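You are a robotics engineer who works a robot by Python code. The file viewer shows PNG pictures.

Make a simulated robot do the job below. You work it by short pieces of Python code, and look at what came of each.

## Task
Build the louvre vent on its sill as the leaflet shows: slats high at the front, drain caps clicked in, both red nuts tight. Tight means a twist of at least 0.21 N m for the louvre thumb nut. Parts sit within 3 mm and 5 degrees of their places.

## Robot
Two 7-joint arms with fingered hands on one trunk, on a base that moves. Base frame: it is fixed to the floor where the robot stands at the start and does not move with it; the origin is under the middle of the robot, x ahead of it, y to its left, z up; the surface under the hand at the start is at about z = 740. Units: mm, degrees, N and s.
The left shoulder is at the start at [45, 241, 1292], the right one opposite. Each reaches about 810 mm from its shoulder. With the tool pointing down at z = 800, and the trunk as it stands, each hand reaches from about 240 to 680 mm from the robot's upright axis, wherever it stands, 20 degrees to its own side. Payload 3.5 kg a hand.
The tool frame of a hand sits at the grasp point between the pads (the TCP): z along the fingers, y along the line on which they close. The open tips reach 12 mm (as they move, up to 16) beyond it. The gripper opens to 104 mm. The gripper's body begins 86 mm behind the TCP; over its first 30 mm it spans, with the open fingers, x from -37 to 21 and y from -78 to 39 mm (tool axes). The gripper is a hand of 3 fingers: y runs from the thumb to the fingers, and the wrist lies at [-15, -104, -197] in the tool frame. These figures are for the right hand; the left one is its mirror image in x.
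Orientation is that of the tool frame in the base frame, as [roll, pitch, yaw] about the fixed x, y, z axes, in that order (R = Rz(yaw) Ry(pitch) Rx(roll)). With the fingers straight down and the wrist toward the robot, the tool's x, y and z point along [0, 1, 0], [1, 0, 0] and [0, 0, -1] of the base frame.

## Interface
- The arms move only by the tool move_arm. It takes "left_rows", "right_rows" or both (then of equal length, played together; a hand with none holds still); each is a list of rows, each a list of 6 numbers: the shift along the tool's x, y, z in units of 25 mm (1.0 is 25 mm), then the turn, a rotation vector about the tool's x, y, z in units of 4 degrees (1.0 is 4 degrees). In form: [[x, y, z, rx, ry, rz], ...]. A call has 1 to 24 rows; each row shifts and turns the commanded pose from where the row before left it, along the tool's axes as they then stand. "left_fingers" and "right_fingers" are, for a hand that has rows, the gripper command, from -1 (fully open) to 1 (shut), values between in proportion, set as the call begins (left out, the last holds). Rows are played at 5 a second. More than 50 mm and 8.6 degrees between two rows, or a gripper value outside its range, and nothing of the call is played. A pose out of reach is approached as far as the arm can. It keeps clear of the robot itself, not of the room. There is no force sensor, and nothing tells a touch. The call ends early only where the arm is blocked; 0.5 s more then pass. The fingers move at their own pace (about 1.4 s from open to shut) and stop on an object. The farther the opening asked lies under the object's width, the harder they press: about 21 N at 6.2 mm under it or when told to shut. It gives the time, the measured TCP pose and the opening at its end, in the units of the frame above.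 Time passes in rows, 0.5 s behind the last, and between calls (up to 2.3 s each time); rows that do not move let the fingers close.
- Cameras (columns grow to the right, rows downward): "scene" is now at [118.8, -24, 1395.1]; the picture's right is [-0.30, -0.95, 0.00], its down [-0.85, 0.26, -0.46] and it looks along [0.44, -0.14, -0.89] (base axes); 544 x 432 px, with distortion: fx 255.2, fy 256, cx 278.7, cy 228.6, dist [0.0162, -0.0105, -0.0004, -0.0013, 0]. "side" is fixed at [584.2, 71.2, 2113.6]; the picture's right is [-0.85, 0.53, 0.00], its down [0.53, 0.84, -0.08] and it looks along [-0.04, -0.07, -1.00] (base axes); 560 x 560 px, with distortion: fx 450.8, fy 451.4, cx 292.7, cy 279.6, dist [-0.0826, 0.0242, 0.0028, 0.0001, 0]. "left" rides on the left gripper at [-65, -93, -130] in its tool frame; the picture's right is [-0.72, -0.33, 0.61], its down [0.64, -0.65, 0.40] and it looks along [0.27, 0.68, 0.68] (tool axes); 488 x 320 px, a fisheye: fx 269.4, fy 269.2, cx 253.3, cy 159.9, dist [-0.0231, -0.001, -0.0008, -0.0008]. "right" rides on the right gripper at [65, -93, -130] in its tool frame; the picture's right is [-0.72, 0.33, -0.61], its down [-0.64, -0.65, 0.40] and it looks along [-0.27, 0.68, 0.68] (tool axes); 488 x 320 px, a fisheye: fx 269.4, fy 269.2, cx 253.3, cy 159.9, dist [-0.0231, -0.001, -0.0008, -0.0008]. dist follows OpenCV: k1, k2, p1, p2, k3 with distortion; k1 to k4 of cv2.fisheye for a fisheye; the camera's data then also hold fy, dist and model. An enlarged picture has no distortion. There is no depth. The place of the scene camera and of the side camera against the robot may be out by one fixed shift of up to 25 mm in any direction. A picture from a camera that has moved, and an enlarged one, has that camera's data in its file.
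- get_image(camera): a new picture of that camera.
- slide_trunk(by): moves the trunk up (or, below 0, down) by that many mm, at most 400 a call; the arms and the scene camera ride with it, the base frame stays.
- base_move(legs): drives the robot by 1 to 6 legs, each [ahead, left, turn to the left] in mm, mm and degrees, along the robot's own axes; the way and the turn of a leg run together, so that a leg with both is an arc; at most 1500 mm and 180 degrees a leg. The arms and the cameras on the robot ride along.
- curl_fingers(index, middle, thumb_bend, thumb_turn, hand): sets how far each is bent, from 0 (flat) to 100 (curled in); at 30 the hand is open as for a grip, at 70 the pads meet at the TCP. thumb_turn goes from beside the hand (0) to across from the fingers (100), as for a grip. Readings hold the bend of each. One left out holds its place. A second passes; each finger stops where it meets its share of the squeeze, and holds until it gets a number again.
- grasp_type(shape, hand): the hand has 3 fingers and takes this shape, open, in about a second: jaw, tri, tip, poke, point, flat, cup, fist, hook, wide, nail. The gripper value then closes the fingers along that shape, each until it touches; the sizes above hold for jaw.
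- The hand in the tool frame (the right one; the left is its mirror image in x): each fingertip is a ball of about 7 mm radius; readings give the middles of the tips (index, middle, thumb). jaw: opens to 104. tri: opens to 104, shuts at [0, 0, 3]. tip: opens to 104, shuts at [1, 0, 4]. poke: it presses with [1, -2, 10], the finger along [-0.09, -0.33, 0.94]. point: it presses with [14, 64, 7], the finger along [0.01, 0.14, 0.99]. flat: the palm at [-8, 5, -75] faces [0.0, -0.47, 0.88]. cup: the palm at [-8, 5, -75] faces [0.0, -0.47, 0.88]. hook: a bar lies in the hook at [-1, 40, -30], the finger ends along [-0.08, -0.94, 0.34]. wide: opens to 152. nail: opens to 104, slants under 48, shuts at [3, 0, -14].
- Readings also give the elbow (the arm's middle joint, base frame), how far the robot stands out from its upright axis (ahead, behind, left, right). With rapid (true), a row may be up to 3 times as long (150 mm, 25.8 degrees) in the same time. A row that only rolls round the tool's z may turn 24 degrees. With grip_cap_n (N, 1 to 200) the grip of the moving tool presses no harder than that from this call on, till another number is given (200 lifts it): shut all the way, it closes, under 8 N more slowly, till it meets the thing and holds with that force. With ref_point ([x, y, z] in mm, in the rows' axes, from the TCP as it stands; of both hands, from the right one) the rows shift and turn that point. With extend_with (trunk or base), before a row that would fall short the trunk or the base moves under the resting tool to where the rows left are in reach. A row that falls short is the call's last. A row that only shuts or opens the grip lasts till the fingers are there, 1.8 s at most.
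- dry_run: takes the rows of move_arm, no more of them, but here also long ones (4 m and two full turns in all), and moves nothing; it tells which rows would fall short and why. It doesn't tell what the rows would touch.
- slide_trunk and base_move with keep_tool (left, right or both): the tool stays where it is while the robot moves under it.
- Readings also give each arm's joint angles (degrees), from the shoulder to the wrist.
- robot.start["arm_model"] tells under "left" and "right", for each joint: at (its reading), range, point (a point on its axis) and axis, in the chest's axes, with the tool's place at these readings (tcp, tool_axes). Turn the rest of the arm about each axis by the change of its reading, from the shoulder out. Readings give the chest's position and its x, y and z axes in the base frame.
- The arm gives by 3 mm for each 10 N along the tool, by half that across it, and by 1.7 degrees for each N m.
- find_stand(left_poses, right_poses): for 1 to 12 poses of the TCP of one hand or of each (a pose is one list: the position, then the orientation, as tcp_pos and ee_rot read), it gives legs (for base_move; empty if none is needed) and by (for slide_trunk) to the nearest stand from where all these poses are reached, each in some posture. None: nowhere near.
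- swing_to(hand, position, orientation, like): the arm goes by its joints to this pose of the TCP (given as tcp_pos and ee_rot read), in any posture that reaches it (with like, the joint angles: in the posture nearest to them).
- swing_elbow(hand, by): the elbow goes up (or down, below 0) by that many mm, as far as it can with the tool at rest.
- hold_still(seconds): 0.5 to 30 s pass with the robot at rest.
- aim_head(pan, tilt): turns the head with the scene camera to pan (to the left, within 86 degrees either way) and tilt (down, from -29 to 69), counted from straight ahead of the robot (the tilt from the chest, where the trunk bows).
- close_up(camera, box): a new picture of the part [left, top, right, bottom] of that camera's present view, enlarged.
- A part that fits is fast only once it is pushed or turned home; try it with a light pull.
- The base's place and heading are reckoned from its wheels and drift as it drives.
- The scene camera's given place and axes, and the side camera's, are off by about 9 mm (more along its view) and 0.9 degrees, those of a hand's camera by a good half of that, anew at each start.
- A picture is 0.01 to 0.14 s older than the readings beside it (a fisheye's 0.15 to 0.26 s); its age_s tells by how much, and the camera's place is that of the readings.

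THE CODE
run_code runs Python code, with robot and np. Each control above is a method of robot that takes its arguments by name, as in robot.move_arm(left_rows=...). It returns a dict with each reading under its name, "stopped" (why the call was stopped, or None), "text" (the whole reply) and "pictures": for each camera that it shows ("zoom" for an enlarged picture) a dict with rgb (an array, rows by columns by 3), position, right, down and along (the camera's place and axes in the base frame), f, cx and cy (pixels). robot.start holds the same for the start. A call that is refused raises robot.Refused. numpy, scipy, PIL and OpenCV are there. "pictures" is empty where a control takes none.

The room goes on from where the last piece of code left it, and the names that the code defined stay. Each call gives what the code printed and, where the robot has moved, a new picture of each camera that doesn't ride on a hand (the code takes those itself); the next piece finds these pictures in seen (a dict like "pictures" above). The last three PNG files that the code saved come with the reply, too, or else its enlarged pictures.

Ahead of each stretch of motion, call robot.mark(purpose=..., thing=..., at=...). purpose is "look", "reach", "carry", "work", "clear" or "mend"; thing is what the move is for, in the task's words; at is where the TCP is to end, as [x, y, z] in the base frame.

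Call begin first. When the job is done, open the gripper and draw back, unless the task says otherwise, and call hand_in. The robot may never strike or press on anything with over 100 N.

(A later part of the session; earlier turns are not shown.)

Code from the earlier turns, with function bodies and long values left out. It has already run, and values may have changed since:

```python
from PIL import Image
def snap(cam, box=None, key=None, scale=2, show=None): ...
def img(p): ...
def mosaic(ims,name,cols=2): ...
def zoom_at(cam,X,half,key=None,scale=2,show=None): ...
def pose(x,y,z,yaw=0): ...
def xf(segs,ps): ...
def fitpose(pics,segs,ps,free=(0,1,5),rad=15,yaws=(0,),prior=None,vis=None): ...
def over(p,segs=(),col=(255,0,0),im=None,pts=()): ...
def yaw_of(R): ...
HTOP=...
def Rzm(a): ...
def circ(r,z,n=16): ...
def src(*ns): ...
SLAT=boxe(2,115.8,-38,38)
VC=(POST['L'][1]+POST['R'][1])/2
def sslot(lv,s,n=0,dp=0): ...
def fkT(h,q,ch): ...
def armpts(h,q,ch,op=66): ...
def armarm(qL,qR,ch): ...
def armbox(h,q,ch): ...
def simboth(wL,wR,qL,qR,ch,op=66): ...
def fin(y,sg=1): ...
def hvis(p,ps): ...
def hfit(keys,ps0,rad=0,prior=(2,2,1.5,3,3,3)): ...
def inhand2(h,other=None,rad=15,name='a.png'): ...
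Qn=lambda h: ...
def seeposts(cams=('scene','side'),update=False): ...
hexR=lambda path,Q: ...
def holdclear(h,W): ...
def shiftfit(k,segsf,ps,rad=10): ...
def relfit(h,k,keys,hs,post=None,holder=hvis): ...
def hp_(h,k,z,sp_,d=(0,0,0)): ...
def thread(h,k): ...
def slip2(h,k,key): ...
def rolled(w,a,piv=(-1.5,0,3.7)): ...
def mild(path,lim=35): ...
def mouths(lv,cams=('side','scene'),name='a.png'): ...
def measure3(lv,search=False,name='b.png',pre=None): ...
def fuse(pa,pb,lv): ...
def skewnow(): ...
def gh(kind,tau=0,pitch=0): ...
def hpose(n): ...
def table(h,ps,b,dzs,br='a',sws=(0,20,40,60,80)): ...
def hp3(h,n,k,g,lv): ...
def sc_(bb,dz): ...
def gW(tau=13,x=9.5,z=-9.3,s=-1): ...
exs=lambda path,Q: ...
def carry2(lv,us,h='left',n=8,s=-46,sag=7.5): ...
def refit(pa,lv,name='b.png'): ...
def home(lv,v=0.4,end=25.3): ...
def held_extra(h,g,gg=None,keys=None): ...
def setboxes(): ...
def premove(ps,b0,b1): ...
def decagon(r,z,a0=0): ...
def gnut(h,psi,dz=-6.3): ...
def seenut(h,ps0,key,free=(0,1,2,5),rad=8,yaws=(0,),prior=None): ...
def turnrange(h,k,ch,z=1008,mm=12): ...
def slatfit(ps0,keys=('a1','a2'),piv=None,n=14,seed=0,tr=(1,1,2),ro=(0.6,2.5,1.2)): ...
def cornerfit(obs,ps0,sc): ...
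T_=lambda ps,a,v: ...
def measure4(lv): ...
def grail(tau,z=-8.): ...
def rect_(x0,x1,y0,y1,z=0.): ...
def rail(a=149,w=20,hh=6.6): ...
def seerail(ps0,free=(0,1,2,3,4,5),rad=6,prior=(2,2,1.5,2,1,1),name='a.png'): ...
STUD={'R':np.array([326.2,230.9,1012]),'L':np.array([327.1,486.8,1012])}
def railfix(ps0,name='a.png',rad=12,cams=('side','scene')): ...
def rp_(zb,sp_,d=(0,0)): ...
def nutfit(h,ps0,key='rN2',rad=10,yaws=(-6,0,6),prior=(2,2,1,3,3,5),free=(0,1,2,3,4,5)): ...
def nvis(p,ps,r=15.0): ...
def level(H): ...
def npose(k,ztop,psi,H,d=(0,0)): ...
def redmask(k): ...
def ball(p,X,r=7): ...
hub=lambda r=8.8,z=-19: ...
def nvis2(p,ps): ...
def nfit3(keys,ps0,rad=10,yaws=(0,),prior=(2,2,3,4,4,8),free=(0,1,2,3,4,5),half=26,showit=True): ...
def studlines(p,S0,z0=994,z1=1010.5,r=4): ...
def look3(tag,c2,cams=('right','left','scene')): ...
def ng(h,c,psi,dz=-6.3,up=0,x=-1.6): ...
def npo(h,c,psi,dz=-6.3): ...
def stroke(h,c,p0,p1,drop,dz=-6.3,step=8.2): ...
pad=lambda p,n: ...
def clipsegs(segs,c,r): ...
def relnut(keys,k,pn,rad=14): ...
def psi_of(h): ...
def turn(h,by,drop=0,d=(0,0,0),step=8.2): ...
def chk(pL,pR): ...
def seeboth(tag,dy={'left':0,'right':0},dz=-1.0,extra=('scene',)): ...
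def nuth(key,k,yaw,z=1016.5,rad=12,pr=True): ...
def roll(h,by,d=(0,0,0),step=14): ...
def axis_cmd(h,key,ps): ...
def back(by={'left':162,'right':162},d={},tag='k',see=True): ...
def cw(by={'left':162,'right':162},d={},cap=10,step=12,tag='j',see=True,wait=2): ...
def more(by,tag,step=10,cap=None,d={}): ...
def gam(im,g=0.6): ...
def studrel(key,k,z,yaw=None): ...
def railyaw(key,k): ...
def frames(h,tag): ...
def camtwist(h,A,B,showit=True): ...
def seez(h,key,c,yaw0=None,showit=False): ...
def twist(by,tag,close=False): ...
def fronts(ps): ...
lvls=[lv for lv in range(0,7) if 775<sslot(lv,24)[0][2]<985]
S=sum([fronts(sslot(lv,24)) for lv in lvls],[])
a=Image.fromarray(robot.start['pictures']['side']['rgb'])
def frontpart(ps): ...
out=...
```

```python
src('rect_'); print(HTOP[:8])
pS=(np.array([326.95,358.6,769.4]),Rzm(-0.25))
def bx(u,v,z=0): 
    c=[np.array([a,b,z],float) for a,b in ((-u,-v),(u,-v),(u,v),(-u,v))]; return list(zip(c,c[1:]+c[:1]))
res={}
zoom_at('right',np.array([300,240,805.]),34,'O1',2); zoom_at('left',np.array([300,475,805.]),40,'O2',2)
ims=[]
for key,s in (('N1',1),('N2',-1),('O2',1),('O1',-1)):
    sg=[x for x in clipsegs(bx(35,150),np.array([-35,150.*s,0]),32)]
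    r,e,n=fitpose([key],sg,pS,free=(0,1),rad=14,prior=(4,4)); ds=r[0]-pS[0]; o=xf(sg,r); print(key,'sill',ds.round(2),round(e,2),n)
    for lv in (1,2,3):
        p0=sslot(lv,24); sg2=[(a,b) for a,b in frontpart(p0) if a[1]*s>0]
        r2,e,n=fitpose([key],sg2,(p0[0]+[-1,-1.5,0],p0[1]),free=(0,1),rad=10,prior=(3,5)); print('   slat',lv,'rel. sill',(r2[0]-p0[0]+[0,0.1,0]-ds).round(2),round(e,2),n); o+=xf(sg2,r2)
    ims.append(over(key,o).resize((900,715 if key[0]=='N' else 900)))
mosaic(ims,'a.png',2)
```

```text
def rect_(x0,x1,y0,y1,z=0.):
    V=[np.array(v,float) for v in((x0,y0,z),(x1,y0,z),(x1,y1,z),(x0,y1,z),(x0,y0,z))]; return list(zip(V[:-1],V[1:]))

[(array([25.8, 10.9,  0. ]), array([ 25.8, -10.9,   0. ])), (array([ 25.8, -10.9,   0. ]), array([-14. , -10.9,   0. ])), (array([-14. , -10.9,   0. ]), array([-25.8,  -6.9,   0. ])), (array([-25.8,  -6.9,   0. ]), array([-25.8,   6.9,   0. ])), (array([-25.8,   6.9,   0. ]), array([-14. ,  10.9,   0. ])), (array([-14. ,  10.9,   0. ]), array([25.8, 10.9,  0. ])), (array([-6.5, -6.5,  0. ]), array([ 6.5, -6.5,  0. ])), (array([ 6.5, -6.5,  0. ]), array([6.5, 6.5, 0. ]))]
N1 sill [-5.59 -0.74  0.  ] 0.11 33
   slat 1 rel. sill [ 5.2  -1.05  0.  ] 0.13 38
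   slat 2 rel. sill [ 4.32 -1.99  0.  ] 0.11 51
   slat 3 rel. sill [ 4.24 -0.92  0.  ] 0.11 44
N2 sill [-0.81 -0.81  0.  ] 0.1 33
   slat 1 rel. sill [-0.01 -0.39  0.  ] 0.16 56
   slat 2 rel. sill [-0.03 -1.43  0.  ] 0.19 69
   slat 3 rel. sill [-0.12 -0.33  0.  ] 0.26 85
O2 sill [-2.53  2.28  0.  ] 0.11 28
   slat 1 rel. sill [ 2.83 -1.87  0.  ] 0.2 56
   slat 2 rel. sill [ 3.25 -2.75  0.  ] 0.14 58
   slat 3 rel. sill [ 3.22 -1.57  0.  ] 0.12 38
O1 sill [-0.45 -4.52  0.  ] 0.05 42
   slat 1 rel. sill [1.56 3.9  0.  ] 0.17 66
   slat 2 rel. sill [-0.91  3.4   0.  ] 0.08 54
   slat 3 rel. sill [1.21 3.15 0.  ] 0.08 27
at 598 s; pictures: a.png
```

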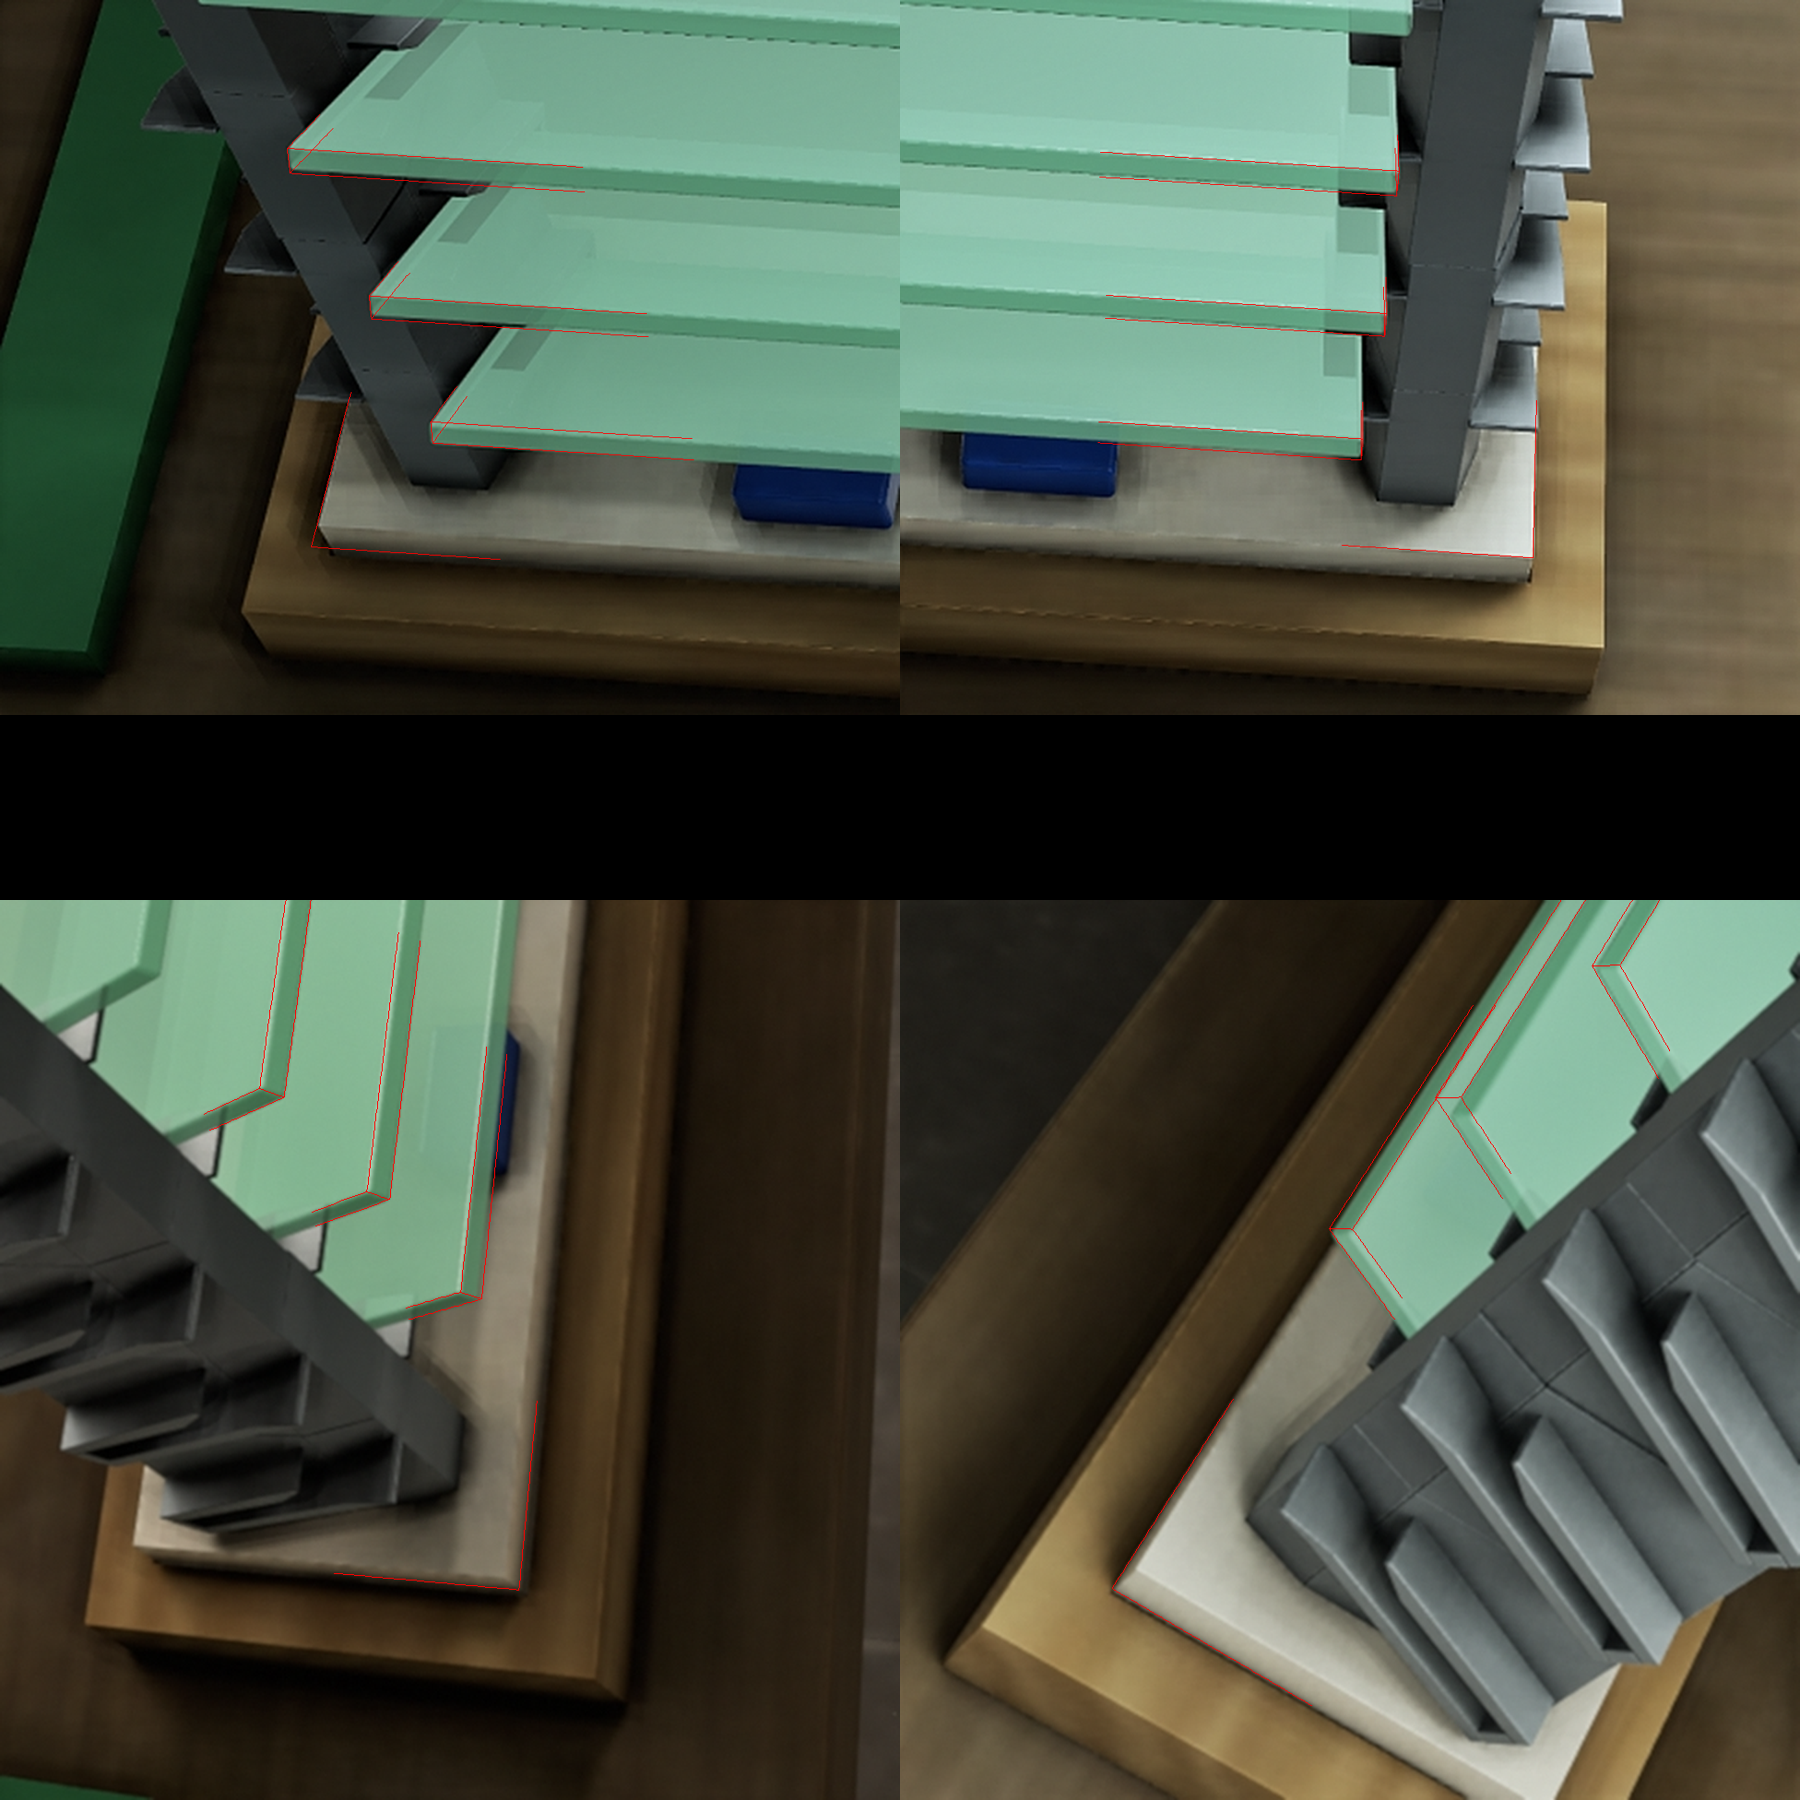

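Request:
hand_in()

```text
Handed in.
```

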